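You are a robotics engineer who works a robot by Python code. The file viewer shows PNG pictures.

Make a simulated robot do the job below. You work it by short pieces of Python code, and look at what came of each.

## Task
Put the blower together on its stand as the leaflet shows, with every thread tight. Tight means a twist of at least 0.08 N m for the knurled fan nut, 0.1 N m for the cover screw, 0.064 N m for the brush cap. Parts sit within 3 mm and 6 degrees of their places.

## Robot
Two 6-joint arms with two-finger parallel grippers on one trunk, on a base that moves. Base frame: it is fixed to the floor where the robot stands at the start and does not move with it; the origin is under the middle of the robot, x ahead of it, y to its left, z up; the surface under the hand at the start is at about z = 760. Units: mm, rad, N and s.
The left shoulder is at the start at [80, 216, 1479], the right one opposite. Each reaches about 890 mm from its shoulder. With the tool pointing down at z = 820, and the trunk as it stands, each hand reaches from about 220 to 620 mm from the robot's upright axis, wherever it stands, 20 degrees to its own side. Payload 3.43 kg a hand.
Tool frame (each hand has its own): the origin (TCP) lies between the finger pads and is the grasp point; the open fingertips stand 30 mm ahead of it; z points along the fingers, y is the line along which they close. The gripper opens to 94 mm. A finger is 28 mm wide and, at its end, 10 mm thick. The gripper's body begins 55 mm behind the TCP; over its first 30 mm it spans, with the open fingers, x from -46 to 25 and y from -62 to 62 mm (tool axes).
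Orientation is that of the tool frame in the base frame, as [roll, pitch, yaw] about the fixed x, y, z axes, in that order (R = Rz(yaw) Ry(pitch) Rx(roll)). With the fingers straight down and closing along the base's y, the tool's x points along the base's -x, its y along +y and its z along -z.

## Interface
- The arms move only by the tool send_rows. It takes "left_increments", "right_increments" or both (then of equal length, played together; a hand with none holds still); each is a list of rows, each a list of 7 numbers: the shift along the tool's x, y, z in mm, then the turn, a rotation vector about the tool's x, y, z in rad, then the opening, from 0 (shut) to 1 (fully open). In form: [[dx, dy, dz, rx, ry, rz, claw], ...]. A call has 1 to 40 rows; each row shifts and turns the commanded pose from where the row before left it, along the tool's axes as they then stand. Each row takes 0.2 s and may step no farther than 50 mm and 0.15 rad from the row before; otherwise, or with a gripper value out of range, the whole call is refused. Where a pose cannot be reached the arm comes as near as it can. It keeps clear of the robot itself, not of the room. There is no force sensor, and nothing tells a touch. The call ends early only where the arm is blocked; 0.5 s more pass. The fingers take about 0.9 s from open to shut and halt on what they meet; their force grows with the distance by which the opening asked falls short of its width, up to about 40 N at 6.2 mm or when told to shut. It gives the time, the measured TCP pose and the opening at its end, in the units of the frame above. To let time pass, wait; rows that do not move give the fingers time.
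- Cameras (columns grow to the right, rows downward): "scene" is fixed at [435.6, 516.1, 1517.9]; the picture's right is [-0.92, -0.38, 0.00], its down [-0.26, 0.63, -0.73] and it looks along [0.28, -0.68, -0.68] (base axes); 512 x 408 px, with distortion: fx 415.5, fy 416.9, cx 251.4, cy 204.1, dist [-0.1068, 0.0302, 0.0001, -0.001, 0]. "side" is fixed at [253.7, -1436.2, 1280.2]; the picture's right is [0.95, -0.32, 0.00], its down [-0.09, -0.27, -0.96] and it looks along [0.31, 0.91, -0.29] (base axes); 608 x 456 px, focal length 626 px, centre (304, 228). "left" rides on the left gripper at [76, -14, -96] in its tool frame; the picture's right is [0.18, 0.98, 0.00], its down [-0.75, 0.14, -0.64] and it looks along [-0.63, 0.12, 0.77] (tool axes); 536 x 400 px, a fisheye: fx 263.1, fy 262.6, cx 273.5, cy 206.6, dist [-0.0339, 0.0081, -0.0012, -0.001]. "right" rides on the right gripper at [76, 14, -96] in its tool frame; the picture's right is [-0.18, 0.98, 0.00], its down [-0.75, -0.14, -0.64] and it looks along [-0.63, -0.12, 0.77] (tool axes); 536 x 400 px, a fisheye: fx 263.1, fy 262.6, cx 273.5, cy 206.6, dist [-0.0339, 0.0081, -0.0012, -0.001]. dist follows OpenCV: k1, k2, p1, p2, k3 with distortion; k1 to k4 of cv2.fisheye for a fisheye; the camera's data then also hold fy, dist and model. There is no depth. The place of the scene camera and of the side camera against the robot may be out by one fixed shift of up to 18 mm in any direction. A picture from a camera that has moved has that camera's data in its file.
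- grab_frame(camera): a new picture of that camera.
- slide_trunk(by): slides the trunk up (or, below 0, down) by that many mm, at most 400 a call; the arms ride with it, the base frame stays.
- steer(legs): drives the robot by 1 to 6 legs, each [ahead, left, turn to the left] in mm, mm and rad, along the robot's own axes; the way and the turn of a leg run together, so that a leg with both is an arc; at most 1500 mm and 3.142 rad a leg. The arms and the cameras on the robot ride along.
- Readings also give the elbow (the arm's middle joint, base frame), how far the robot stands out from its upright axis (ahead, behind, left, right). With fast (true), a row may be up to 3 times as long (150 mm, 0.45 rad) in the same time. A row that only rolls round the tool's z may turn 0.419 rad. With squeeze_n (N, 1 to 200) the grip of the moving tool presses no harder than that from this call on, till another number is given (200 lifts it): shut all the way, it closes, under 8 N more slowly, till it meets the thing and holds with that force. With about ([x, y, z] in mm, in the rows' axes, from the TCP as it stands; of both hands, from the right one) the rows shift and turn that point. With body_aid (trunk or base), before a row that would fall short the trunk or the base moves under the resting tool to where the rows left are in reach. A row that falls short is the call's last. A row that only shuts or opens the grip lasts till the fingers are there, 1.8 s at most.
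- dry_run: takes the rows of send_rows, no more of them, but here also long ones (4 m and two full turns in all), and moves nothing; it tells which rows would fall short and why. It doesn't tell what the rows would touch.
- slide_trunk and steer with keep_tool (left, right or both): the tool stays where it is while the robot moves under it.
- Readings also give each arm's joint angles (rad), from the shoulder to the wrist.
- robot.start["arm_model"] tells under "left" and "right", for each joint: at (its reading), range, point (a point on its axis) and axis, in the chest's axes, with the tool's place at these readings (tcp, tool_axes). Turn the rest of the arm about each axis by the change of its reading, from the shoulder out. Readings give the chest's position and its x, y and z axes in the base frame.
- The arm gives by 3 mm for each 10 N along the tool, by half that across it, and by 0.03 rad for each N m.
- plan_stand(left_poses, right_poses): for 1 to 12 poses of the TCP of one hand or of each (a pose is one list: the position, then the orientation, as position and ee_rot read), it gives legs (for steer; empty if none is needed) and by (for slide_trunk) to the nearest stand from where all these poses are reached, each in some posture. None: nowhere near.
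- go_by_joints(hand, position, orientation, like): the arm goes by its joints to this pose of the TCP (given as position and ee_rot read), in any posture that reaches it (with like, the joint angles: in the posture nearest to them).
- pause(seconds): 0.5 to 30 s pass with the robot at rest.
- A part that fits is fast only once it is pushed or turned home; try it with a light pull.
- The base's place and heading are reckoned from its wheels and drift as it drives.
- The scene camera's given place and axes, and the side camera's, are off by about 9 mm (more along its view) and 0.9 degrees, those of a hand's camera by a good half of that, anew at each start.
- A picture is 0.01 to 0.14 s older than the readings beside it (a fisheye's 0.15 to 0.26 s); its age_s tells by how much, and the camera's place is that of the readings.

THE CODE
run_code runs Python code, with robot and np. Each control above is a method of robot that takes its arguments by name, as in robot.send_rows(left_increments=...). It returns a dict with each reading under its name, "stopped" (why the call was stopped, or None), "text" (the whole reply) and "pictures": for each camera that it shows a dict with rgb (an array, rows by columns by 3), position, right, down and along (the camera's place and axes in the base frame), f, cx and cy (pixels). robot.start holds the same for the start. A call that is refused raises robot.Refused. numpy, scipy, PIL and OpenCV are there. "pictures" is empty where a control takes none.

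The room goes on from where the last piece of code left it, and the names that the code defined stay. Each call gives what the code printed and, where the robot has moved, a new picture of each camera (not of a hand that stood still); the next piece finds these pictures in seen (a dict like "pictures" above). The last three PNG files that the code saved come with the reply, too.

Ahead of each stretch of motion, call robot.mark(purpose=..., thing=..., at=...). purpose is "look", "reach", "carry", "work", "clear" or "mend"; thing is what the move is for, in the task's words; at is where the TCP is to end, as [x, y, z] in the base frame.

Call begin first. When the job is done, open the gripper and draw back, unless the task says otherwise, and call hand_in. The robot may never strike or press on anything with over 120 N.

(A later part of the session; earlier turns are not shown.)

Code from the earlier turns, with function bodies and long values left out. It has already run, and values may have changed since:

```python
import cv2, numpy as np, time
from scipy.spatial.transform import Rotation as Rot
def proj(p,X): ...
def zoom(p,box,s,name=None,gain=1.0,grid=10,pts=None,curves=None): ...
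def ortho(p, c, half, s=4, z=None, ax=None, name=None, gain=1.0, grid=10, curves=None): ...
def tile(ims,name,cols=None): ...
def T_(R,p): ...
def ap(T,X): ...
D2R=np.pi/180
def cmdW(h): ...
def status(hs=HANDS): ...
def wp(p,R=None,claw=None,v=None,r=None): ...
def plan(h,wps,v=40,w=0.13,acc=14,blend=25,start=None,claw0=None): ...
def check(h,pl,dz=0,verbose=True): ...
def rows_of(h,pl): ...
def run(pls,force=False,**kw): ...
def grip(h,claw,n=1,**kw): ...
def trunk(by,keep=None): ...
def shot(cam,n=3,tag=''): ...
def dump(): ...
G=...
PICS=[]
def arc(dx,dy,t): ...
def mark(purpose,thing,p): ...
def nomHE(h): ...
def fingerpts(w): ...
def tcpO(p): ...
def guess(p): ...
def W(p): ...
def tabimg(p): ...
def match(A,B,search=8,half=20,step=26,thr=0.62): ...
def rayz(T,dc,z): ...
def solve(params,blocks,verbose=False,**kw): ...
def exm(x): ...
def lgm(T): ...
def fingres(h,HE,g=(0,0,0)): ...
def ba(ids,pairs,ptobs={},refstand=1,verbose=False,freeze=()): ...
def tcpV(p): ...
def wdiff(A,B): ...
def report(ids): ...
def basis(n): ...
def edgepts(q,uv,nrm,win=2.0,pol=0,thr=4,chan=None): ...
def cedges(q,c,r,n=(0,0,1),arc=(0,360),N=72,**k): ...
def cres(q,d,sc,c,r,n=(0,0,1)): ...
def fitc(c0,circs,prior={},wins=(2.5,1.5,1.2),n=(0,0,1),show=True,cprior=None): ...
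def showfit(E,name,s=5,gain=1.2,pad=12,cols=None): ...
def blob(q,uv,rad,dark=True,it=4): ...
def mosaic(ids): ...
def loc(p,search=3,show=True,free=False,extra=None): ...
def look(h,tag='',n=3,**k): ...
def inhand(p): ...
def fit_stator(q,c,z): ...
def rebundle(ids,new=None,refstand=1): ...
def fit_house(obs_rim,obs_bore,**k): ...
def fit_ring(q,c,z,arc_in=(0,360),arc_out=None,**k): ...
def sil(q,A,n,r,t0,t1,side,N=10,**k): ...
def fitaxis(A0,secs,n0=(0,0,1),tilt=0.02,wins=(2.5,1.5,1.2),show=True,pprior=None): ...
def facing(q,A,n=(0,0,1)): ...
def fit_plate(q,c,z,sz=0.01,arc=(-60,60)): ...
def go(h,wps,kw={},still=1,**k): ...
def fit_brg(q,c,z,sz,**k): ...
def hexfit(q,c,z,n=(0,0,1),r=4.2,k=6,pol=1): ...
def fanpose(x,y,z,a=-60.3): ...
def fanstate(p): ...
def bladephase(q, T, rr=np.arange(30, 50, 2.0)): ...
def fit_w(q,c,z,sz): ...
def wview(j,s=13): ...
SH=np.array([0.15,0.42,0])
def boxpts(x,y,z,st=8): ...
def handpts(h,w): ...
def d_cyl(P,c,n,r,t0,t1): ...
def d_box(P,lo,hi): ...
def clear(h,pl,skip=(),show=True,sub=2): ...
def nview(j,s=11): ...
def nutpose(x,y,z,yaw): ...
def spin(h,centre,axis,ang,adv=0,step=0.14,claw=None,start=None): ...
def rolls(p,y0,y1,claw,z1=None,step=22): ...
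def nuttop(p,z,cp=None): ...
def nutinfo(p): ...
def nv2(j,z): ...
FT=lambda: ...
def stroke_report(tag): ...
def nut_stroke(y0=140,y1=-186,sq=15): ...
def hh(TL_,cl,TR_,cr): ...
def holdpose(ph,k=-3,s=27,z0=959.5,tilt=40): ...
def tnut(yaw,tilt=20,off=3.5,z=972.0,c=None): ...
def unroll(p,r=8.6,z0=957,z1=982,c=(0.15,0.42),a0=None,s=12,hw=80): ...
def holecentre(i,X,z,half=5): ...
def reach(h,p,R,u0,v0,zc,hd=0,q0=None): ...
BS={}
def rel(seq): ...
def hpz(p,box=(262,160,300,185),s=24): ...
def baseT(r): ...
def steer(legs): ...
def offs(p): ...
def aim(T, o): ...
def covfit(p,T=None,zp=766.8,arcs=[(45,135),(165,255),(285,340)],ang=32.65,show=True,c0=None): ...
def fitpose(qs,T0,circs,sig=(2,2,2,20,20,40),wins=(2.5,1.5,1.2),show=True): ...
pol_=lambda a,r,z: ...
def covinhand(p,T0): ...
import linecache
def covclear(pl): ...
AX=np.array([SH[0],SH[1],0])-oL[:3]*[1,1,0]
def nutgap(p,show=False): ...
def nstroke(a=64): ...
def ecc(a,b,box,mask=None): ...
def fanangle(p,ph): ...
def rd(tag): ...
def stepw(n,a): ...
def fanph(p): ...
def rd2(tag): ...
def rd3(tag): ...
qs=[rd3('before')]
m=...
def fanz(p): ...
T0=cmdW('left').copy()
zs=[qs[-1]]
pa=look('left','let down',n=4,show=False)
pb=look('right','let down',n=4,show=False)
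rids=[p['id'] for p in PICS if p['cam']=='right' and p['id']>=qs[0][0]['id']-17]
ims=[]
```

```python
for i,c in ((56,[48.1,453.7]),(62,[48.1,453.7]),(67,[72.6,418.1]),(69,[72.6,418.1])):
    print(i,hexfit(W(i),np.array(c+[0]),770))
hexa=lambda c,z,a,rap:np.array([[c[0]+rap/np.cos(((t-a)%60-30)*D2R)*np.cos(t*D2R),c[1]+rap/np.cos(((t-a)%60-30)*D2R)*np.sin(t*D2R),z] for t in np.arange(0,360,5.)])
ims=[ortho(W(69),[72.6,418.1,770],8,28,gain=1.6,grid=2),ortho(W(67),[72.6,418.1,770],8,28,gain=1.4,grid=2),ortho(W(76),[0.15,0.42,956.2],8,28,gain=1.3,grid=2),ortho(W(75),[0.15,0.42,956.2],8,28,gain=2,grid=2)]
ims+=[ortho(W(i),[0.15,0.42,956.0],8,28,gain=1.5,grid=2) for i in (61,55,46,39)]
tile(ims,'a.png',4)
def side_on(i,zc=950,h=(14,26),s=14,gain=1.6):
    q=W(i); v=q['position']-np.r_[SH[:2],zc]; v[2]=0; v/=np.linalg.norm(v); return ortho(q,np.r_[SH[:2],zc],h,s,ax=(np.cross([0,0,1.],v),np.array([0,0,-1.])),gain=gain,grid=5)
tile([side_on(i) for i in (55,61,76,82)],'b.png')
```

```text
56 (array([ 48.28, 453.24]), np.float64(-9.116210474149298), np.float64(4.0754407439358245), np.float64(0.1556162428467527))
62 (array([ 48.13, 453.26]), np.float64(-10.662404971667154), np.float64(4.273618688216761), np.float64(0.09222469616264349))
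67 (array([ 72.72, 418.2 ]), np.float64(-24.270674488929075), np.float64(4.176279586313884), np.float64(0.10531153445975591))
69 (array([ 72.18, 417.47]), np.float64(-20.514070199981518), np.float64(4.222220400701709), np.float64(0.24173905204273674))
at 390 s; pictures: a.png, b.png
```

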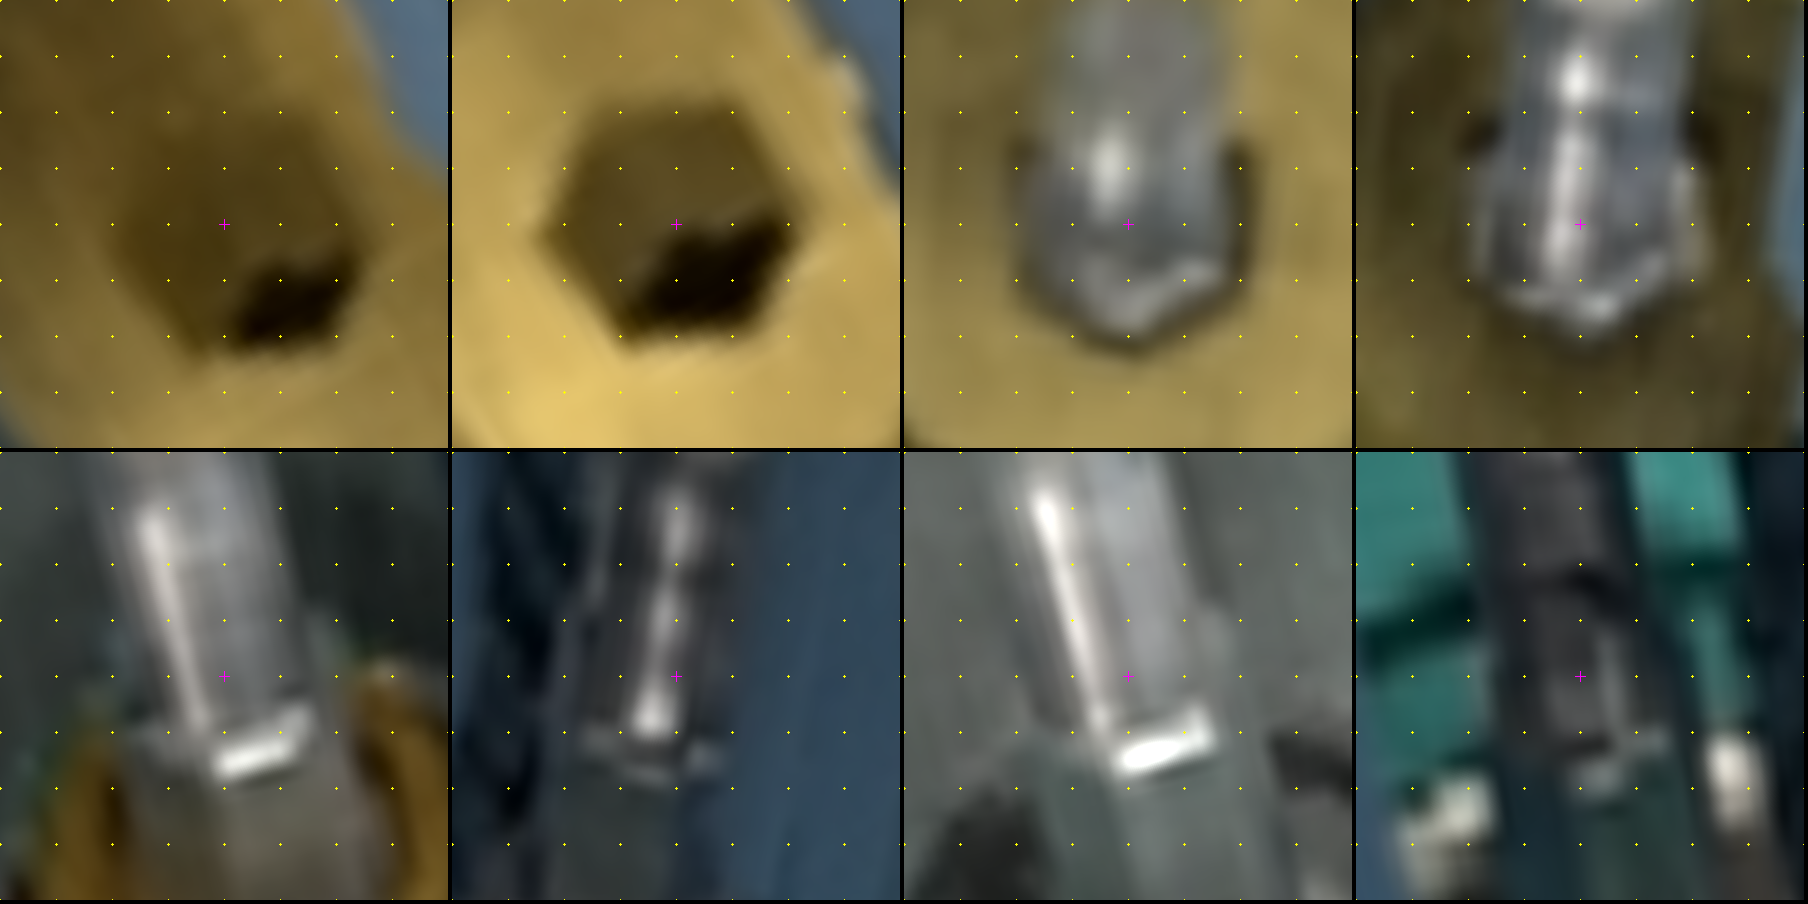

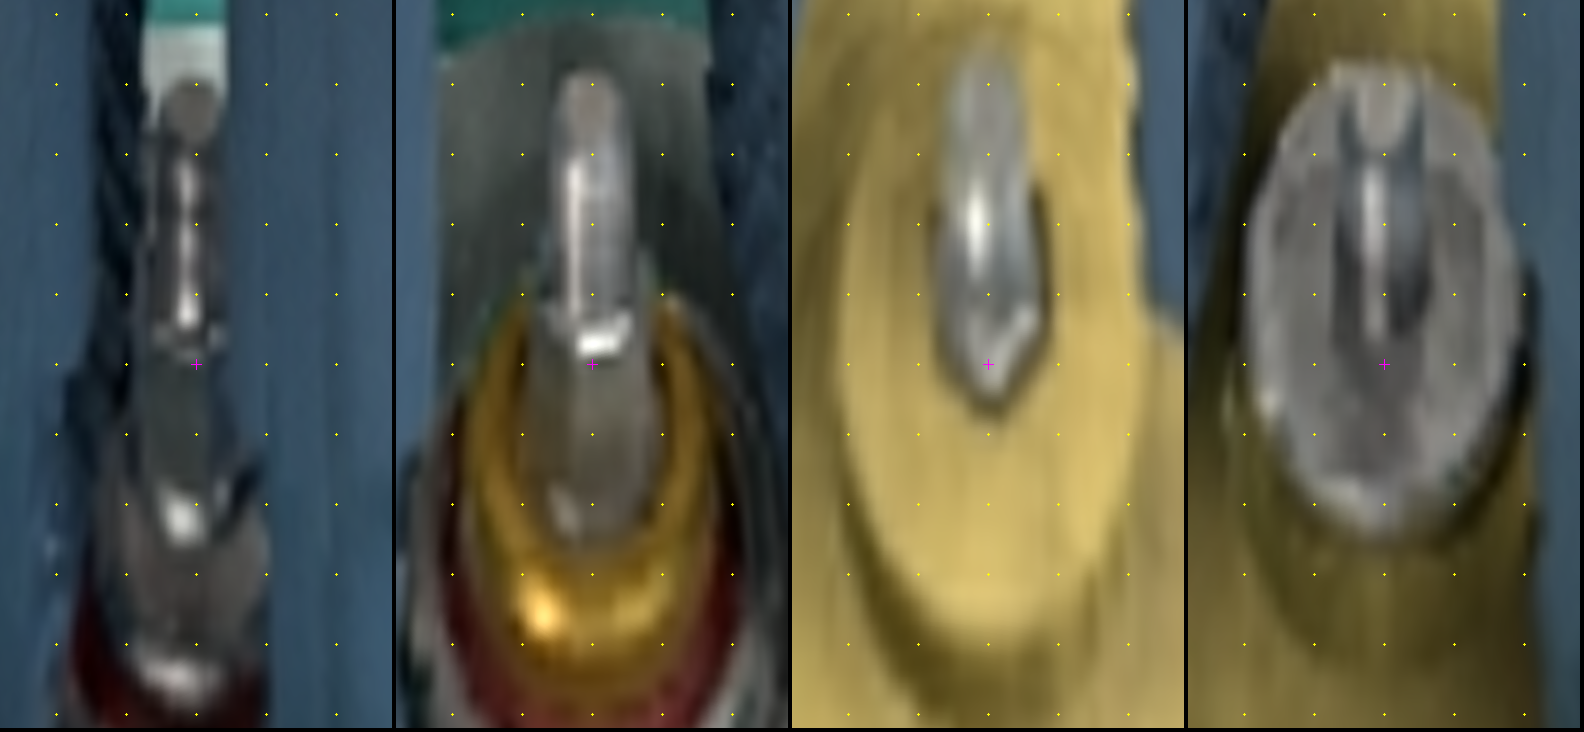

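```python
print(fanph(pa),fanph(pb))
PH=-22.5
TR=holdpose(PH,s=23.5,z0=960.5); out=-np.r_[TR[:2,2],0]; out/=np.linalg.norm(out)
oR=offs(pb); print(oR.round(1)); TRa=aim(TR,oR)
print([round(hh(spin('left',AX,(0,0,1),-a*D2R)[-1][0],0.25,TR,0.05),1) for a in (0.01,20,40,58)])
mark('work','fan blade (hold the fan against its shaft)',TRa[:3,3])
go('right',[wp(TRa[:3,3]+out*4+[0,0,11],TRa[:3,:3],0.08,v=8),wp(TRa[:3,3],v=6)],still=0,blend=3)
grip('right',0,1,squeeze_n=200); grip('right',0,2)
PP=ap(TR,[6,0,26]); RAD=np.r_[PP[:2]-SH[:2],0]; RR=np.linalg.norm(RAD); RAD/=RR; TAN=np.array([-RAD[1],RAD[0],0]); print(PP,RR)
HM2=[((0,0,0),67.4,[(160,250)],-1,None)]
def rd4(tag,n=4):
    pa,pb=look('left',tag,n=3,show=False),look('right',tag,n=n,show=False); P=ap(tcpV(pb),[6,0,26])-PP; o=offs(pb); Pl=ap(tcpV(pa),[-3.5,0,30])-np.r_[SH[:2],975]
    print(tag.ljust(6),'w',G['r']['left_grip_width'],G['r']['right_grip_width'],'| L yaw lag %5.1f pos rad %.2f tan %.2f z %.2f'%(offs(pa)[5],Pl@RAD,Pl@TAN,Pl[2]),'| R rad %.2f tan %.2f z %.2f yaw %.1f'%(P@RAD,P@TAN,P[2],o[5]),'off',o[:3].round(1),'fan %.0f dz %.2f'%tuple(fanangle(pb,PH)[0])); return pa,pb
ss=[rd4('pinch')]
Tp=cmdW('right').copy()
for d in (3,6):
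    T=Tp.copy(); T[:3,3]+=-RAD*d+[0,0,-0.2*d]; go('right',[wp(T[:3,3],v=2)],still=3); ss.append(rd4('push%d'%d))
tile([zoom(s[1],(150,110,380,215),2.7,gain=1.6,grid=0) for s in ss]+[zoom(s[0],(140,50,420,230),2.2,gain=1.6,grid=0) for s in ss],'a.png',3)
for s in ss: print([holecentre(s[0]['id'],holecentre(s[0]['id'],BS[b],973),973)[:2].round(2) for b in ('b1','b2')])
```

```text
(np.float64(-21.5), 8.4) (np.float64(-17.5), 11.2)
[-1.6 -2.2  1.5  0.5  4.4  9.5]
[np.float64(6.3), np.float64(12.1), np.float64(17.1), np.float64(13.0)]
[-29.11 -31.85 968.71] 43.56006890768214
pinch  w 16.7 0.8 | L yaw lag   0.9 pos rad -1.07 tan -2.43 z 0.18 | R rad -0.70 tan -1.39 z -0.31 yaw 7.4 off [-2.2 -0.9  1.1] fan -13 dz 0.78
push3  w 16.7 0.8 | L yaw lag   2.4 pos rad -1.24 tan -2.45 z 0.18 | R rad -0.93 tan -1.21 z -0.35 yaw 9.1 off [-3.9 -3.1  1.7] fan -11 dz 0.80
push6  w 16.7 0.8 | L yaw lag   3.8 pos rad -1.61 tan -2.42 z 0.18 | R rad -1.61 tan -1.61 z -0.33 yaw 8.0 off [-5.7 -4.5  2.4] fan -8 dz 0.91
[array([-64.93,  39.69]), array([64.55, 38.63])]
[array([-64.91,  39.67]), array([64.51, 38.59])]
[array([-64.79,  39.82]), array([64.57, 38.82])]
at 396 s; pictures: scene, right, side, a.png
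```

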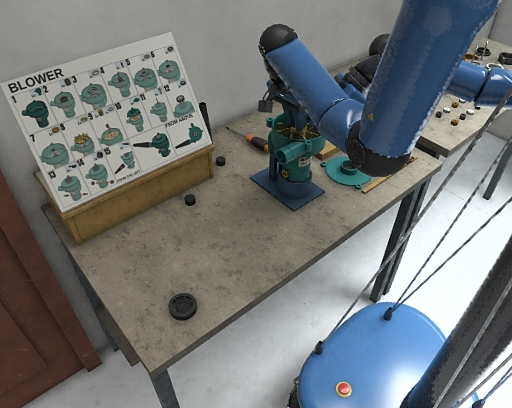

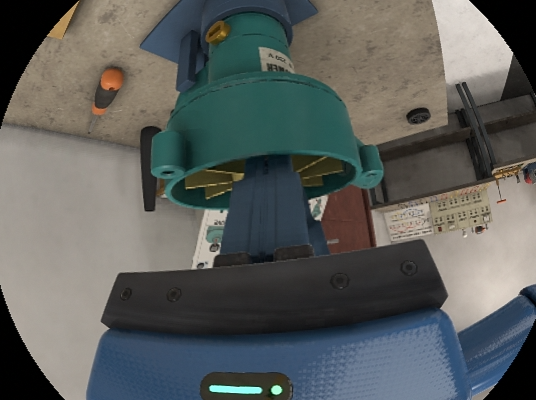

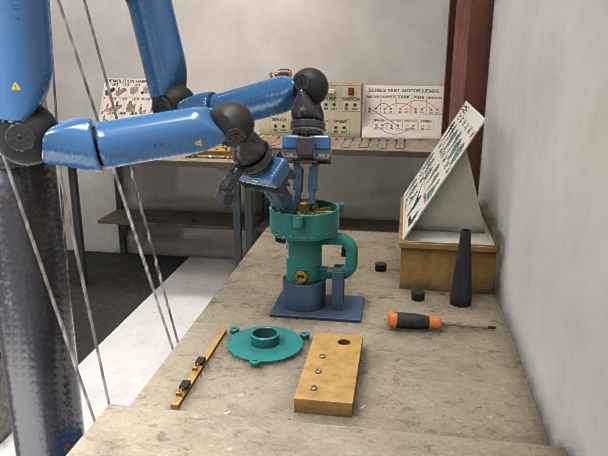

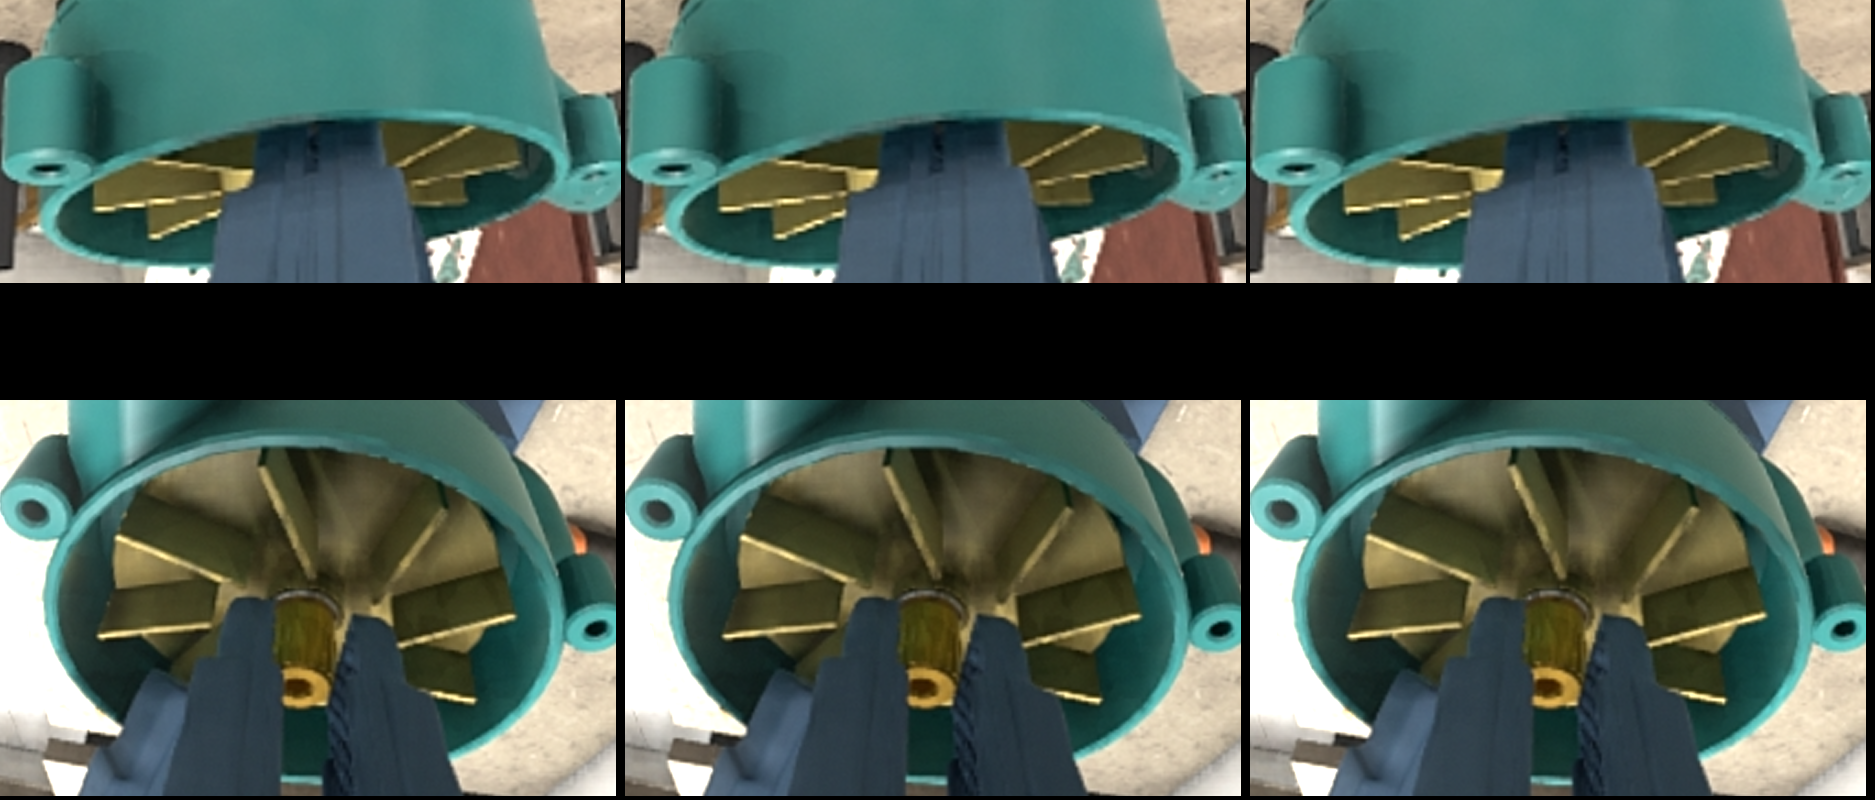

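```python
AX=np.array([2.6,-0.8,0])
mark('work','knurled fan nut (tighten while the fan is held)',cmdW('left')[:3,3])
def fwd(a,tag='fw'):
    m=spin('left',AX,(0,0,1),-a*D2R,claw=0,step=0.148) if a>8 else spin('left',AX,(0,0,1),-a*D2R,claw=0)[-1:]*2
    run({'left':m+[m[-1]]*2}); ss.append(rd4(tag))
def regrip(a=57):
    grip('left',0.25,1); T=tnut(-89,z=974.7,c=AX)
    m=plan('left',[wp(tnut(-117,z=974.7,c=AX)[:3,3],tnut(-117)[:3,:3]),wp(T[:3,3],T[:3,:3])],w=0.145,blend=30); run({'left':m}); grip('left',0,1); grip('left',0,1); ss.append(rd4('regrip'))
fwd(57); regrip(); fwd(30); fwd(27)
```

```text
fw     w 16.7 0.8 | L yaw lag   6.8 pos rad -3.48 tan -0.28 z 0.69 | R rad -2.50 tan -1.05 z -0.27 yaw 6.6 off [-4.7 -4.2  2.4] fan -11 dz 1.09
regrip w 16.0 0.8 | L yaw lag   1.9 pos rad -1.78 tan 0.69 z 0.26 | R rad -3.79 tan -1.41 z -0.32 yaw 6.5 off [-4.2 -3.1  2.3] fan 0 dz 1.26
fw     w 16.0 0.8 | L yaw lag   3.6 pos rad -1.91 tan 0.29 z 0.56 | R rad -3.98 tan -1.09 z -0.24 yaw 4.9 off [-3.8 -3.2  2.4] fan 0 dz 1.18
fw     w 16.0 0.8 | L yaw lag   7.8 pos rad -1.42 tan -0.04 z 0.83 | R rad -3.70 tan -1.14 z -0.22 yaw -0.2 off [-4.1 -3.2  2.5] fan -52 dz 1.57
at 406 s; pictures: scene, left, side
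```

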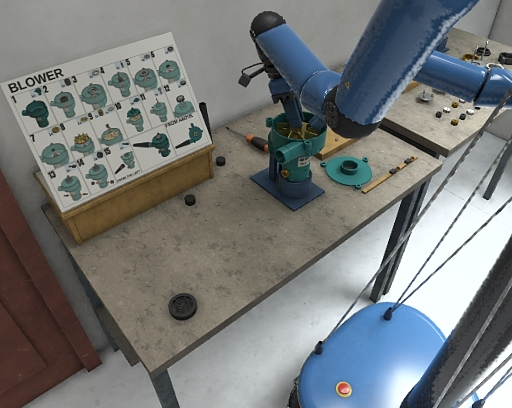

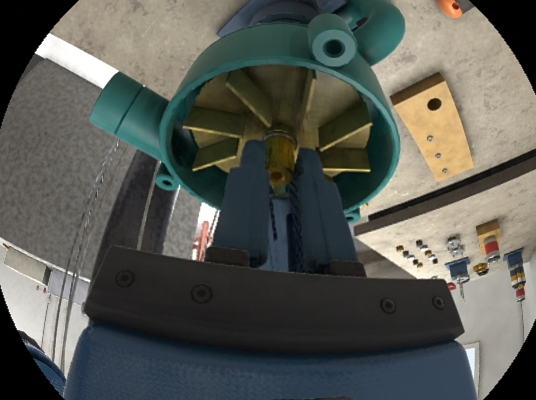

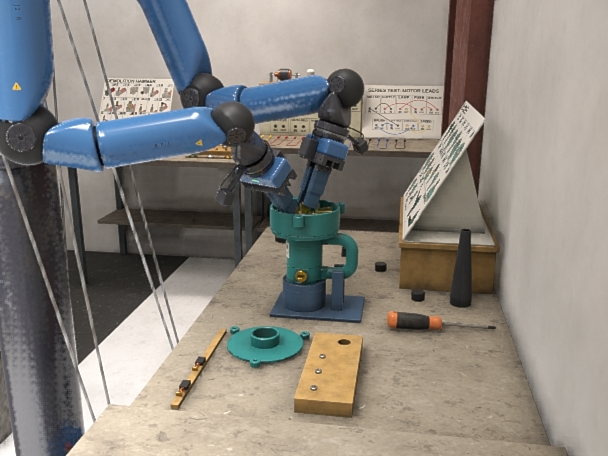

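```python
import inspect
status()
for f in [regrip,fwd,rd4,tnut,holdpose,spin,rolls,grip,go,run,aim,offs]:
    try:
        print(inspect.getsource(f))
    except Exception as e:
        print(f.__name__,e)
```

```text
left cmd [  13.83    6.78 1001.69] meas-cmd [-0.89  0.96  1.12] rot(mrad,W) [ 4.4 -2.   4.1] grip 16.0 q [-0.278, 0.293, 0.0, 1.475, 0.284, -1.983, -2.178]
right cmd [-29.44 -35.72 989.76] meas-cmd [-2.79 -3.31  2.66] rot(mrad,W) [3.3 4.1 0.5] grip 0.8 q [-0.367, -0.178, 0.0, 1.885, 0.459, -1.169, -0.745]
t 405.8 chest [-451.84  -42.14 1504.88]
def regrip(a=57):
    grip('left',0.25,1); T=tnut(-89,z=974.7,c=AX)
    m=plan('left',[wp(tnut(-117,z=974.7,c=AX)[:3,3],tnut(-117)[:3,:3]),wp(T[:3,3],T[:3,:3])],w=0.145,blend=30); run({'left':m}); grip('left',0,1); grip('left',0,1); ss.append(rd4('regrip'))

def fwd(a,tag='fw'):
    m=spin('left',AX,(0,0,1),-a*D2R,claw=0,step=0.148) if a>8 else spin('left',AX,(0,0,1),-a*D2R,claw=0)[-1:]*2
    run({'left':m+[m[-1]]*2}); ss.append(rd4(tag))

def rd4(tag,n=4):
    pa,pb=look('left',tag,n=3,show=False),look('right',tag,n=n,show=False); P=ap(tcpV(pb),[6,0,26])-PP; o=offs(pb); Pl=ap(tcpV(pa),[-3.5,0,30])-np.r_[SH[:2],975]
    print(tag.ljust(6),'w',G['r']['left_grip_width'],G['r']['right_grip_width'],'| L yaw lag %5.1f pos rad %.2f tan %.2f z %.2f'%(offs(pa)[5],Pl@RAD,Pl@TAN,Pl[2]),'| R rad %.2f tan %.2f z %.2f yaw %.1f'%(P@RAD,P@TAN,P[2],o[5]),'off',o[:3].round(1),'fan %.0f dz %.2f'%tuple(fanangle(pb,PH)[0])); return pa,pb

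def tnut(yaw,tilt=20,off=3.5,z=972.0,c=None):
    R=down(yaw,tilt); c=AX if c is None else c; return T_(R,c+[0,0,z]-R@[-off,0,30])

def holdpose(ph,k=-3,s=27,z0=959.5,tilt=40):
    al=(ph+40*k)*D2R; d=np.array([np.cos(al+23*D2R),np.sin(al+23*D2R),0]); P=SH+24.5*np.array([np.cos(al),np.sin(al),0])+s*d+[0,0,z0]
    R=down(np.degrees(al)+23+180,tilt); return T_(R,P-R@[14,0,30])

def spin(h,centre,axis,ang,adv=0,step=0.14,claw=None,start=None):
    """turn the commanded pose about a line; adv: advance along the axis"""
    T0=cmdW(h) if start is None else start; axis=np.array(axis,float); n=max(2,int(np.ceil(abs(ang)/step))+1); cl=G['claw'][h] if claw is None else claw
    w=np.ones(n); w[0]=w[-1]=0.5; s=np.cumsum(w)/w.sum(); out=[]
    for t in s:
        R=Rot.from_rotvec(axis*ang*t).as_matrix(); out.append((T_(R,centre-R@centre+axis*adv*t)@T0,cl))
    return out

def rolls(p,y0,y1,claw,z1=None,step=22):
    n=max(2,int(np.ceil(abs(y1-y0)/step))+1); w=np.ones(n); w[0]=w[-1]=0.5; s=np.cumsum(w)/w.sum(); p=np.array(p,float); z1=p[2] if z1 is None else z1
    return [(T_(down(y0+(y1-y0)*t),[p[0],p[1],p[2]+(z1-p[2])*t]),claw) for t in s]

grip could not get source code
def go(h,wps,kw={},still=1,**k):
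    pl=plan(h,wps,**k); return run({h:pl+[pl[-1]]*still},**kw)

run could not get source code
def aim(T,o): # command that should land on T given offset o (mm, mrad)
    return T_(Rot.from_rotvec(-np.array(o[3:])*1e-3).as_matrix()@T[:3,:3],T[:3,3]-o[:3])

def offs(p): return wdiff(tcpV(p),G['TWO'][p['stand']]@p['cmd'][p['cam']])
at 406 s; pictures: none, as the robot has not moved
```

```python
pa,pb=rd4('now')
for s in ss[-12:]:
    a,b=s
    print(a['id'] if 'id' in a else None, offs(a).round(1), offs(b).round(1), np.degrees(np.arctan2(-(G['TWO'][a['stand']]@a['cmd']['left'])[1,0],-(G['TWO'][a['stand']]@a['cmd']['left'])[0,0])).round(1))
from PIL import Image
Image.fromarray(np.hstack([pa['rgb'],pb['rgb']]).astype(np.uint8)).resize((2000,746)).save('now.png')
print(pa.keys())
```

```text
now    w 16.0 0.8 | L yaw lag   7.8 pos rad -1.45 tan -0.03 z 0.82 | R rad -3.70 tan -1.16 z -0.22 yaw -0.2 off [-4.1 -3.2  2.4] fan -49 dz 1.51
283 [-3.3  2.1  0.4 -1.4 -0.8  0.9] [-2.2 -0.9  1.1  6.1  3.4  7.4] -88.1
285 [-3.2  2.2  0.4 -0.8 -0.9  2.4] [-3.9 -3.1  1.7  6.6  4.8  9.1] -88.1
287 [-3.   2.4  0.5  2.  -2.2  3.8] [-5.7 -4.5  2.4  3.5  7.   8. ] -88.1
289 [-1.7  2.9  1.   2.7 -4.5  6.8] [-4.7 -4.2  2.4  4.8  6.5  6.6] -145.1
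291 [-0.9  2.   0.6  2.4 -6.1  1.9] [-4.2 -3.1  2.3  7.7  4.   6.5] -89.0
293 [-1.   2.4  0.9  2.3 -1.6  3.6] [-3.8 -3.2  2.4  7.8  2.9  4.9] -119.0
295 [-1.6  2.3  1.2  4.8  1.   7.8] [-4.1 -3.2  2.5  6.2  5.6 -0.2] -146.0
dict_keys(['position', 'right', 'down', 'along', 'f', 'cx', 'cy', 'fy', 'dist', 'model', 'age_s', 'rgb', 'f32', 'cam', 'tag', 'r', 'stand', 'cmd', 'id', 'T', 'nm'])
at 406 s; pictures: now.png
```

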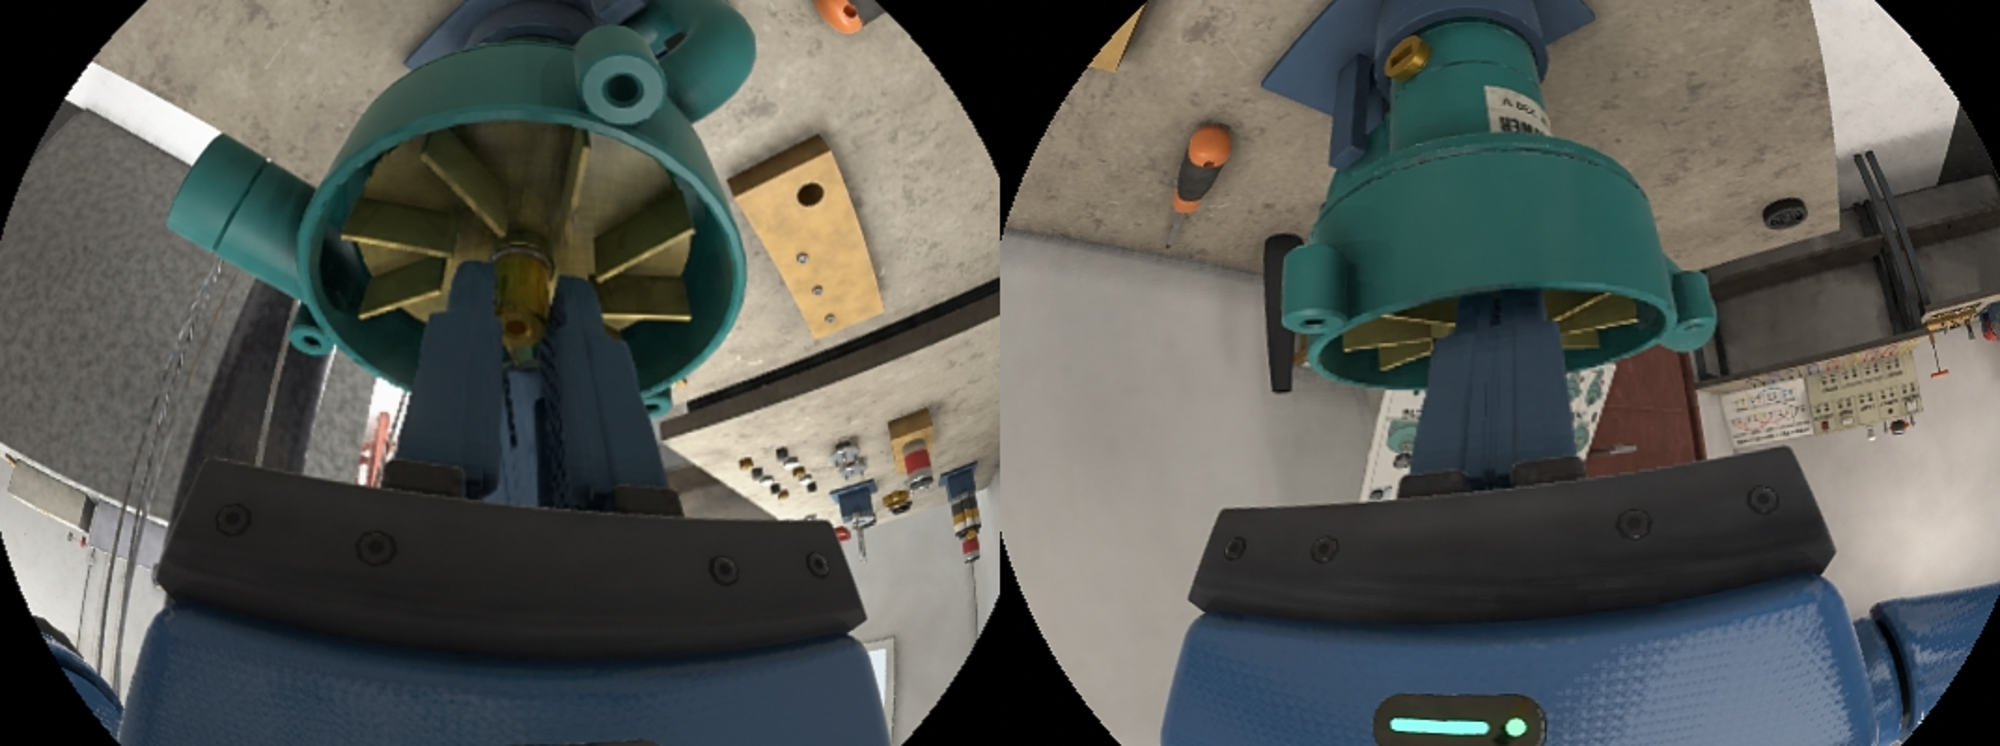

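```python
mark('work','knurled fan nut',tnut(-89,z=974.7,c=AX)[:3,3])
grip('left',0.25,1); ss.append(rd4('open'))
```

```text
open   w 23.3 0.8 | L yaw lag   4.0 pos rad -1.64 tan -0.46 z 1.02 | R rad -4.95 tan -0.56 z -0.18 yaw 2.1 off [-2.8 -2.7  2.5] fan 20 dz 0.87
at 407 s; pictures: scene, left, side
```

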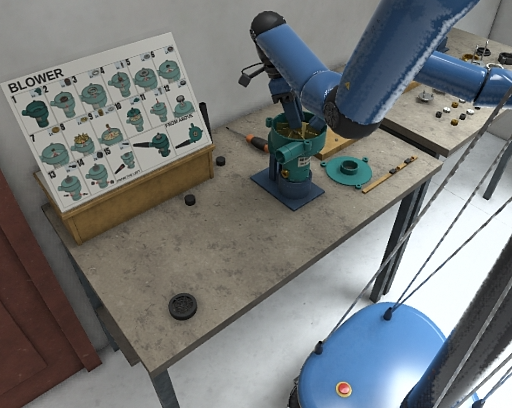

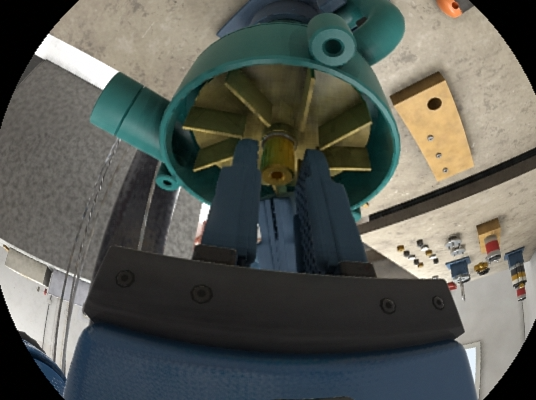

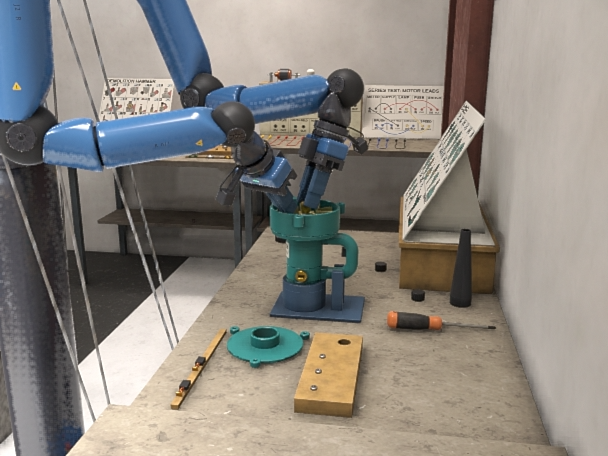

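```python
T=tnut(-89,z=974.7,c=AX)
m=plan('left',[wp(tnut(-117,z=974.7,c=AX)[:3,3],tnut(-117)[:3,:3]),wp(T[:3,3],T[:3,:3])],w=0.145,blend=30); run({'left':m+[m[-1]]}); ss.append(rd4('free'))
grip('left',0,1); grip('left',0,1); ss.append(rd4('regrip'))
fwd(20,'fw20')
```

```text
free   w 23.3 0.8 | L yaw lag   0.4 pos rad -1.02 tan 0.24 z 0.38 | R rad -3.76 tan -1.06 z -0.33 yaw 1.9 off [-4.  -3.3  2.3] fan 11 dz 1.00
regrip w 16.7 0.8 | L yaw lag   2.9 pos rad -1.82 tan 0.69 z 0.89 | R rad -3.34 tan -1.16 z -0.53 yaw 4.4 off [-4.3 -3.5  2.2] fan -5 dz 1.15
fw20   w 15.9 0.8 | L yaw lag   6.7 pos rad -1.54 tan 0.63 z 0.55 | R rad -3.33 tan -1.42 z -0.47 yaw 1.9 off [-4.5 -3.3  2.2] fan -13 dz 1.12
at 412 s; pictures: scene, left, side
```

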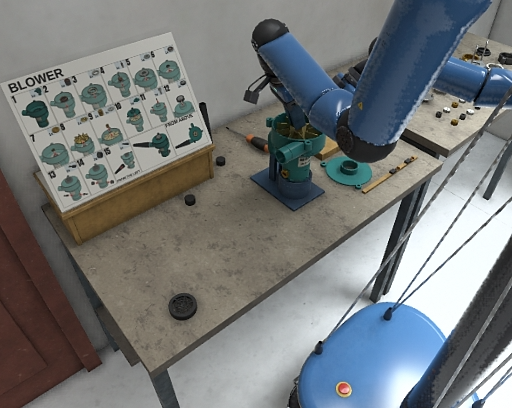

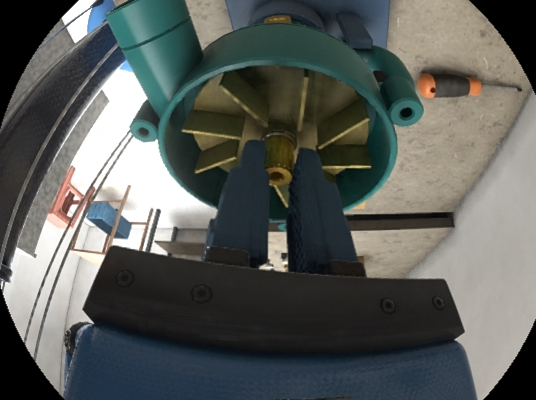

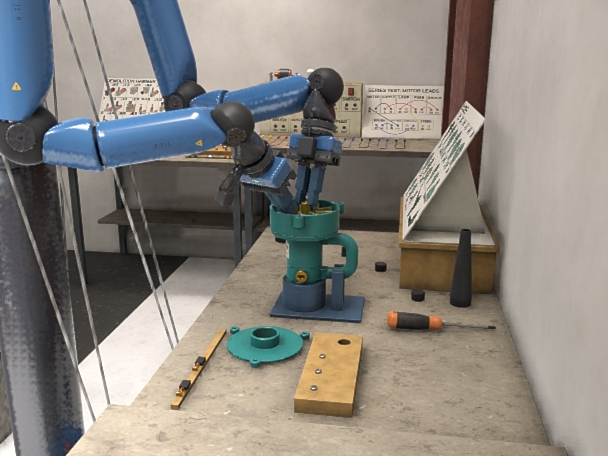

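```python
fwd(18,'fw38'); fwd(18,'fw56')
```

```text
fw38   w 16.0 0.8 | L yaw lag   3.2 pos rad -1.89 tan 0.03 z 1.38 | R rad -3.42 tan -1.42 z -0.43 yaw 1.6 off [-4.4 -3.2  2.3] fan -10 dz 1.11
fw56   w 16.0 0.8 | L yaw lag   4.9 pos rad -1.87 tan -0.10 z 1.49 | R rad -3.32 tan -0.99 z -0.48 yaw 3.6 off [-4.2 -3.6  2.2] fan -11 dz 1.19
at 414 s; pictures: scene, left, side
```

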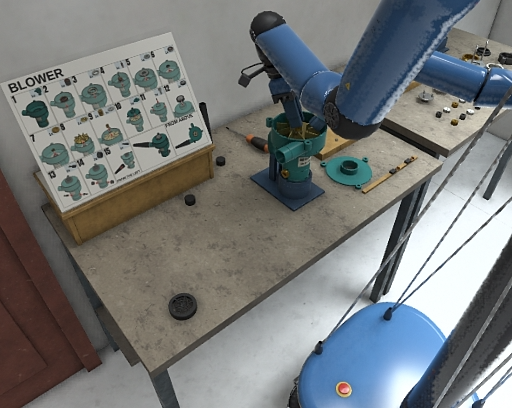

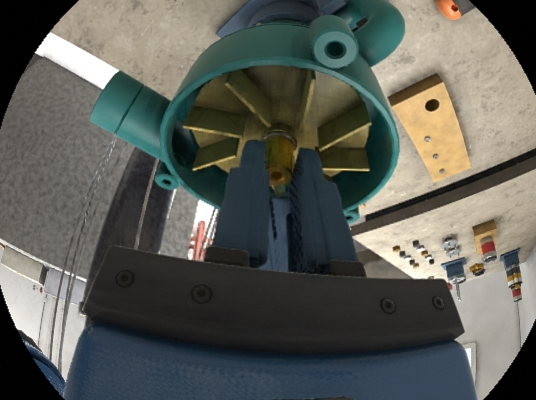

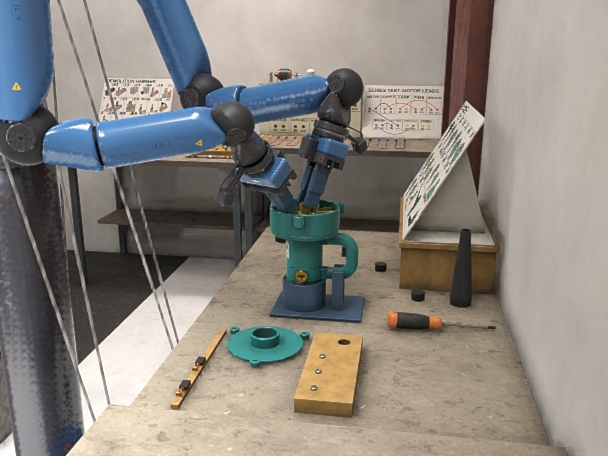

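```python
def moffs(p):
    h=p['cam']; r=p['r']
    T=T_(Rot.from_euler('xyz',r[h+'_ee_rot']).as_matrix(),np.array(r[h+'_position'])) if h+'_position' in r else None
    return wdiff(G['TWO'][p['stand']]@T,G['TWO'][p['stand']]@p['cmd'][h])
print([k for k in pa['r'].keys()])
```

```text
['stopped', 'text', 'time_s', 'left_position', 'left_ee_rot', 'left_grip_width', 'left_joint angles', 'left_elbow', 'right_position', 'right_ee_rot', 'right_grip_width', 'right_joint angles', 'right_elbow', "left joints allow a turn about the tool's z of", 'trunk travel left (down, up)', 'robot x, y, heading', 'stands out', 'chest position', 'chest axes']
at 414 s; pictures: none, as the robot has not moved
```

```python
np.set_printoptions(linewidth=200,suppress=True)
for a,b in ss[-13:]:
    Tc=G['TWO'][a['stand']]@a['cmd']['left']
    print(a['tag'].ljust(7),'yaw %.0f'%np.degrees(np.arctan2(-Tc[1,0],-Tc[0,0])),'Lm',moffs(a).round(1),'Lv',offs(a).round(1),'| Rm',moffs(b).round(1),'Rv',offs(b).round(1), 'fan',np.round(fanangle(b,PH)[0],1))
ims=[]
for a,b in ss[-8:]:
    im=Image.fromarray(np.clip(b['f32'][130:230,150:390]*1.5,0,255).astype(np.uint8)).resize((960,400),Image.BICUBIC)
    from PIL import ImageDraw
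    ImageDraw.Draw(im).text((5,5),b['tag'],fill=(255,255,0)); ims.append(np.array(im))
Image.fromarray(np.vstack([np.hstack(ims[i:i+2]) for i in range(0,8,2)])).save('seq.png')
```

```text
pinch   yaw -88 Lm [-3.7  0.7  0.5 -0.3  1.6  0.1] Lv [-3.3  2.1  0.4 -1.4 -0.8  0.9] | Rm [-1.7 -2.   1.2  2.5  2.8  7.2] Rv [-2.2 -0.9  1.1  6.1  3.4  7.4] fan [-12.5   0.8]
push3   yaw -88 Lm [-3.6  0.9  0.5  1.7  0.8  1.4] Lv [-3.2  2.2  0.4 -0.8 -0.9  2.4] | Rm [-3.3 -4.1  1.8  3.3  4.2 10.5] Rv [-3.9 -3.1  1.7  6.6  4.8  9.1] fan [-11.4   0.8]
push6   yaw -88 Lm [-3.4  1.1  0.5  3.8 -1.   4.1] Lv [-3.   2.4  0.5  2.  -2.2  3.8] | Rm [-4.7 -5.5  2.3  0.2  6.8  8.1] Rv [-5.7 -4.5  2.4  3.5  7.   8. ] fan [-7.9  0.9]
fw      yaw -145 Lm [-0.1  2.9  1.3  2.9 -8.4  7.3] Lv [-1.7  2.9  1.   2.7 -4.5  6.8] | Rm [-4.  -5.2  1.6  1.9  5.8  6.2] Rv [-4.7 -4.2  2.4  4.8  6.5  6.6] fan [-11.1   1.1]
regrip  yaw -89 Lm [ 0.2  2.7  0.3  6.5 -4.8  0. ] Lv [-0.9  2.   0.6  2.4 -6.1  1.9] | Rm [-2.8 -3.3  2.6  5.9  2.7  7.5] Rv [-4.2 -3.1  2.3  7.7  4.   6.5] fan [0.  1.3]
fw      yaw -119 Lm [-0.2  2.1  0.9  4.9 -3.   4.9] Lv [-1.   2.4  0.9  2.3 -1.6  3.6] | Rm [-2.5 -3.2  2.7  5.9  2.7  7.5] Rv [-3.8 -3.2  2.4  7.8  2.9  4.9] fan [0.  1.2]
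fw      yaw -146 Lm [-0.9  1.   1.1  4.4 -2.   4.1] Lv [-1.6  2.3  1.2  4.8  1.   7.8] | Rm [-2.8 -3.3  2.7  3.3  4.1  0.5] Rv [-4.1 -3.2  2.5  6.2  5.6 -0.2] fan [-51.7   1.6]
open    yaw -146 Lm [-1.1  1.2  1.3  4.4 -2.   4.1] Lv [-1.8  2.7  1.4  3.6 -1.3  4. ] | Rm [-2.5 -3.3  2.7  4.3  1.8  1.2] Rv [-2.8 -2.7  2.5  4.3  2.3  2.1] fan [20.   0.9]
free    yaw -89 Lm [ 0.2  1.4  0.7  6.5 -4.8  0. ] Lv [-1.7  1.7  0.7  3.  -3.9  0.4] | Rm [-2.6 -3.3  2.6  4.3  1.8  1.2] Rv [-4.  -3.3  2.3  5.7  3.7  1.9] fan [11.5  1. ]
regrip  yaw -89 Lm [ 2.1  1.9  1.4  6.5 -7.6  4. ] Lv [-1.   2.   1.2  4.2 -8.1  2.9] | Rm [-3.1 -3.6  2.5  3.7  4.8  5.2] Rv [-4.3 -3.5  2.2  5.5  6.   4.4] fan [-5.4  1.2]
fw20    yaw -109 Lm [ 0.3  0.9  0.5  4.6 -0.8  2. ] Lv [-1.   2.   0.8 -1.3 -0.6  6.7] | Rm [-3.2 -3.6  1.5  3.2  6.   4.8] Rv [-4.5 -3.3  2.2  6.   6.6  1.9] fan [-13.2   1.1]
fw38    yaw -127 Lm [-1.8  2.1  1.5  5.9 -3.6  1.1] Lv [-1.3  2.5  1.7  3.4 -2.5  3.2] | Rm [-2.7 -3.7  1.5  2.4  4.7  3.5] Rv [-4.4 -3.2  2.3  4.9  6.6  1.6] fan [-10.5   1.1]
fw56    yaw -145 Lm [-1.   1.7  1.4  3.6 -2.5  6. ] Lv [-1.4  2.7  1.8  1.9 -2.   4.9] | Rm [-2.7 -3.7  1.5  3.7  4.8  4.2] Rv [-4.2 -3.6  2.2  5.   4.6  3.6] fan [-11.1   1.2]
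at 414 s; pictures: seq.png
```

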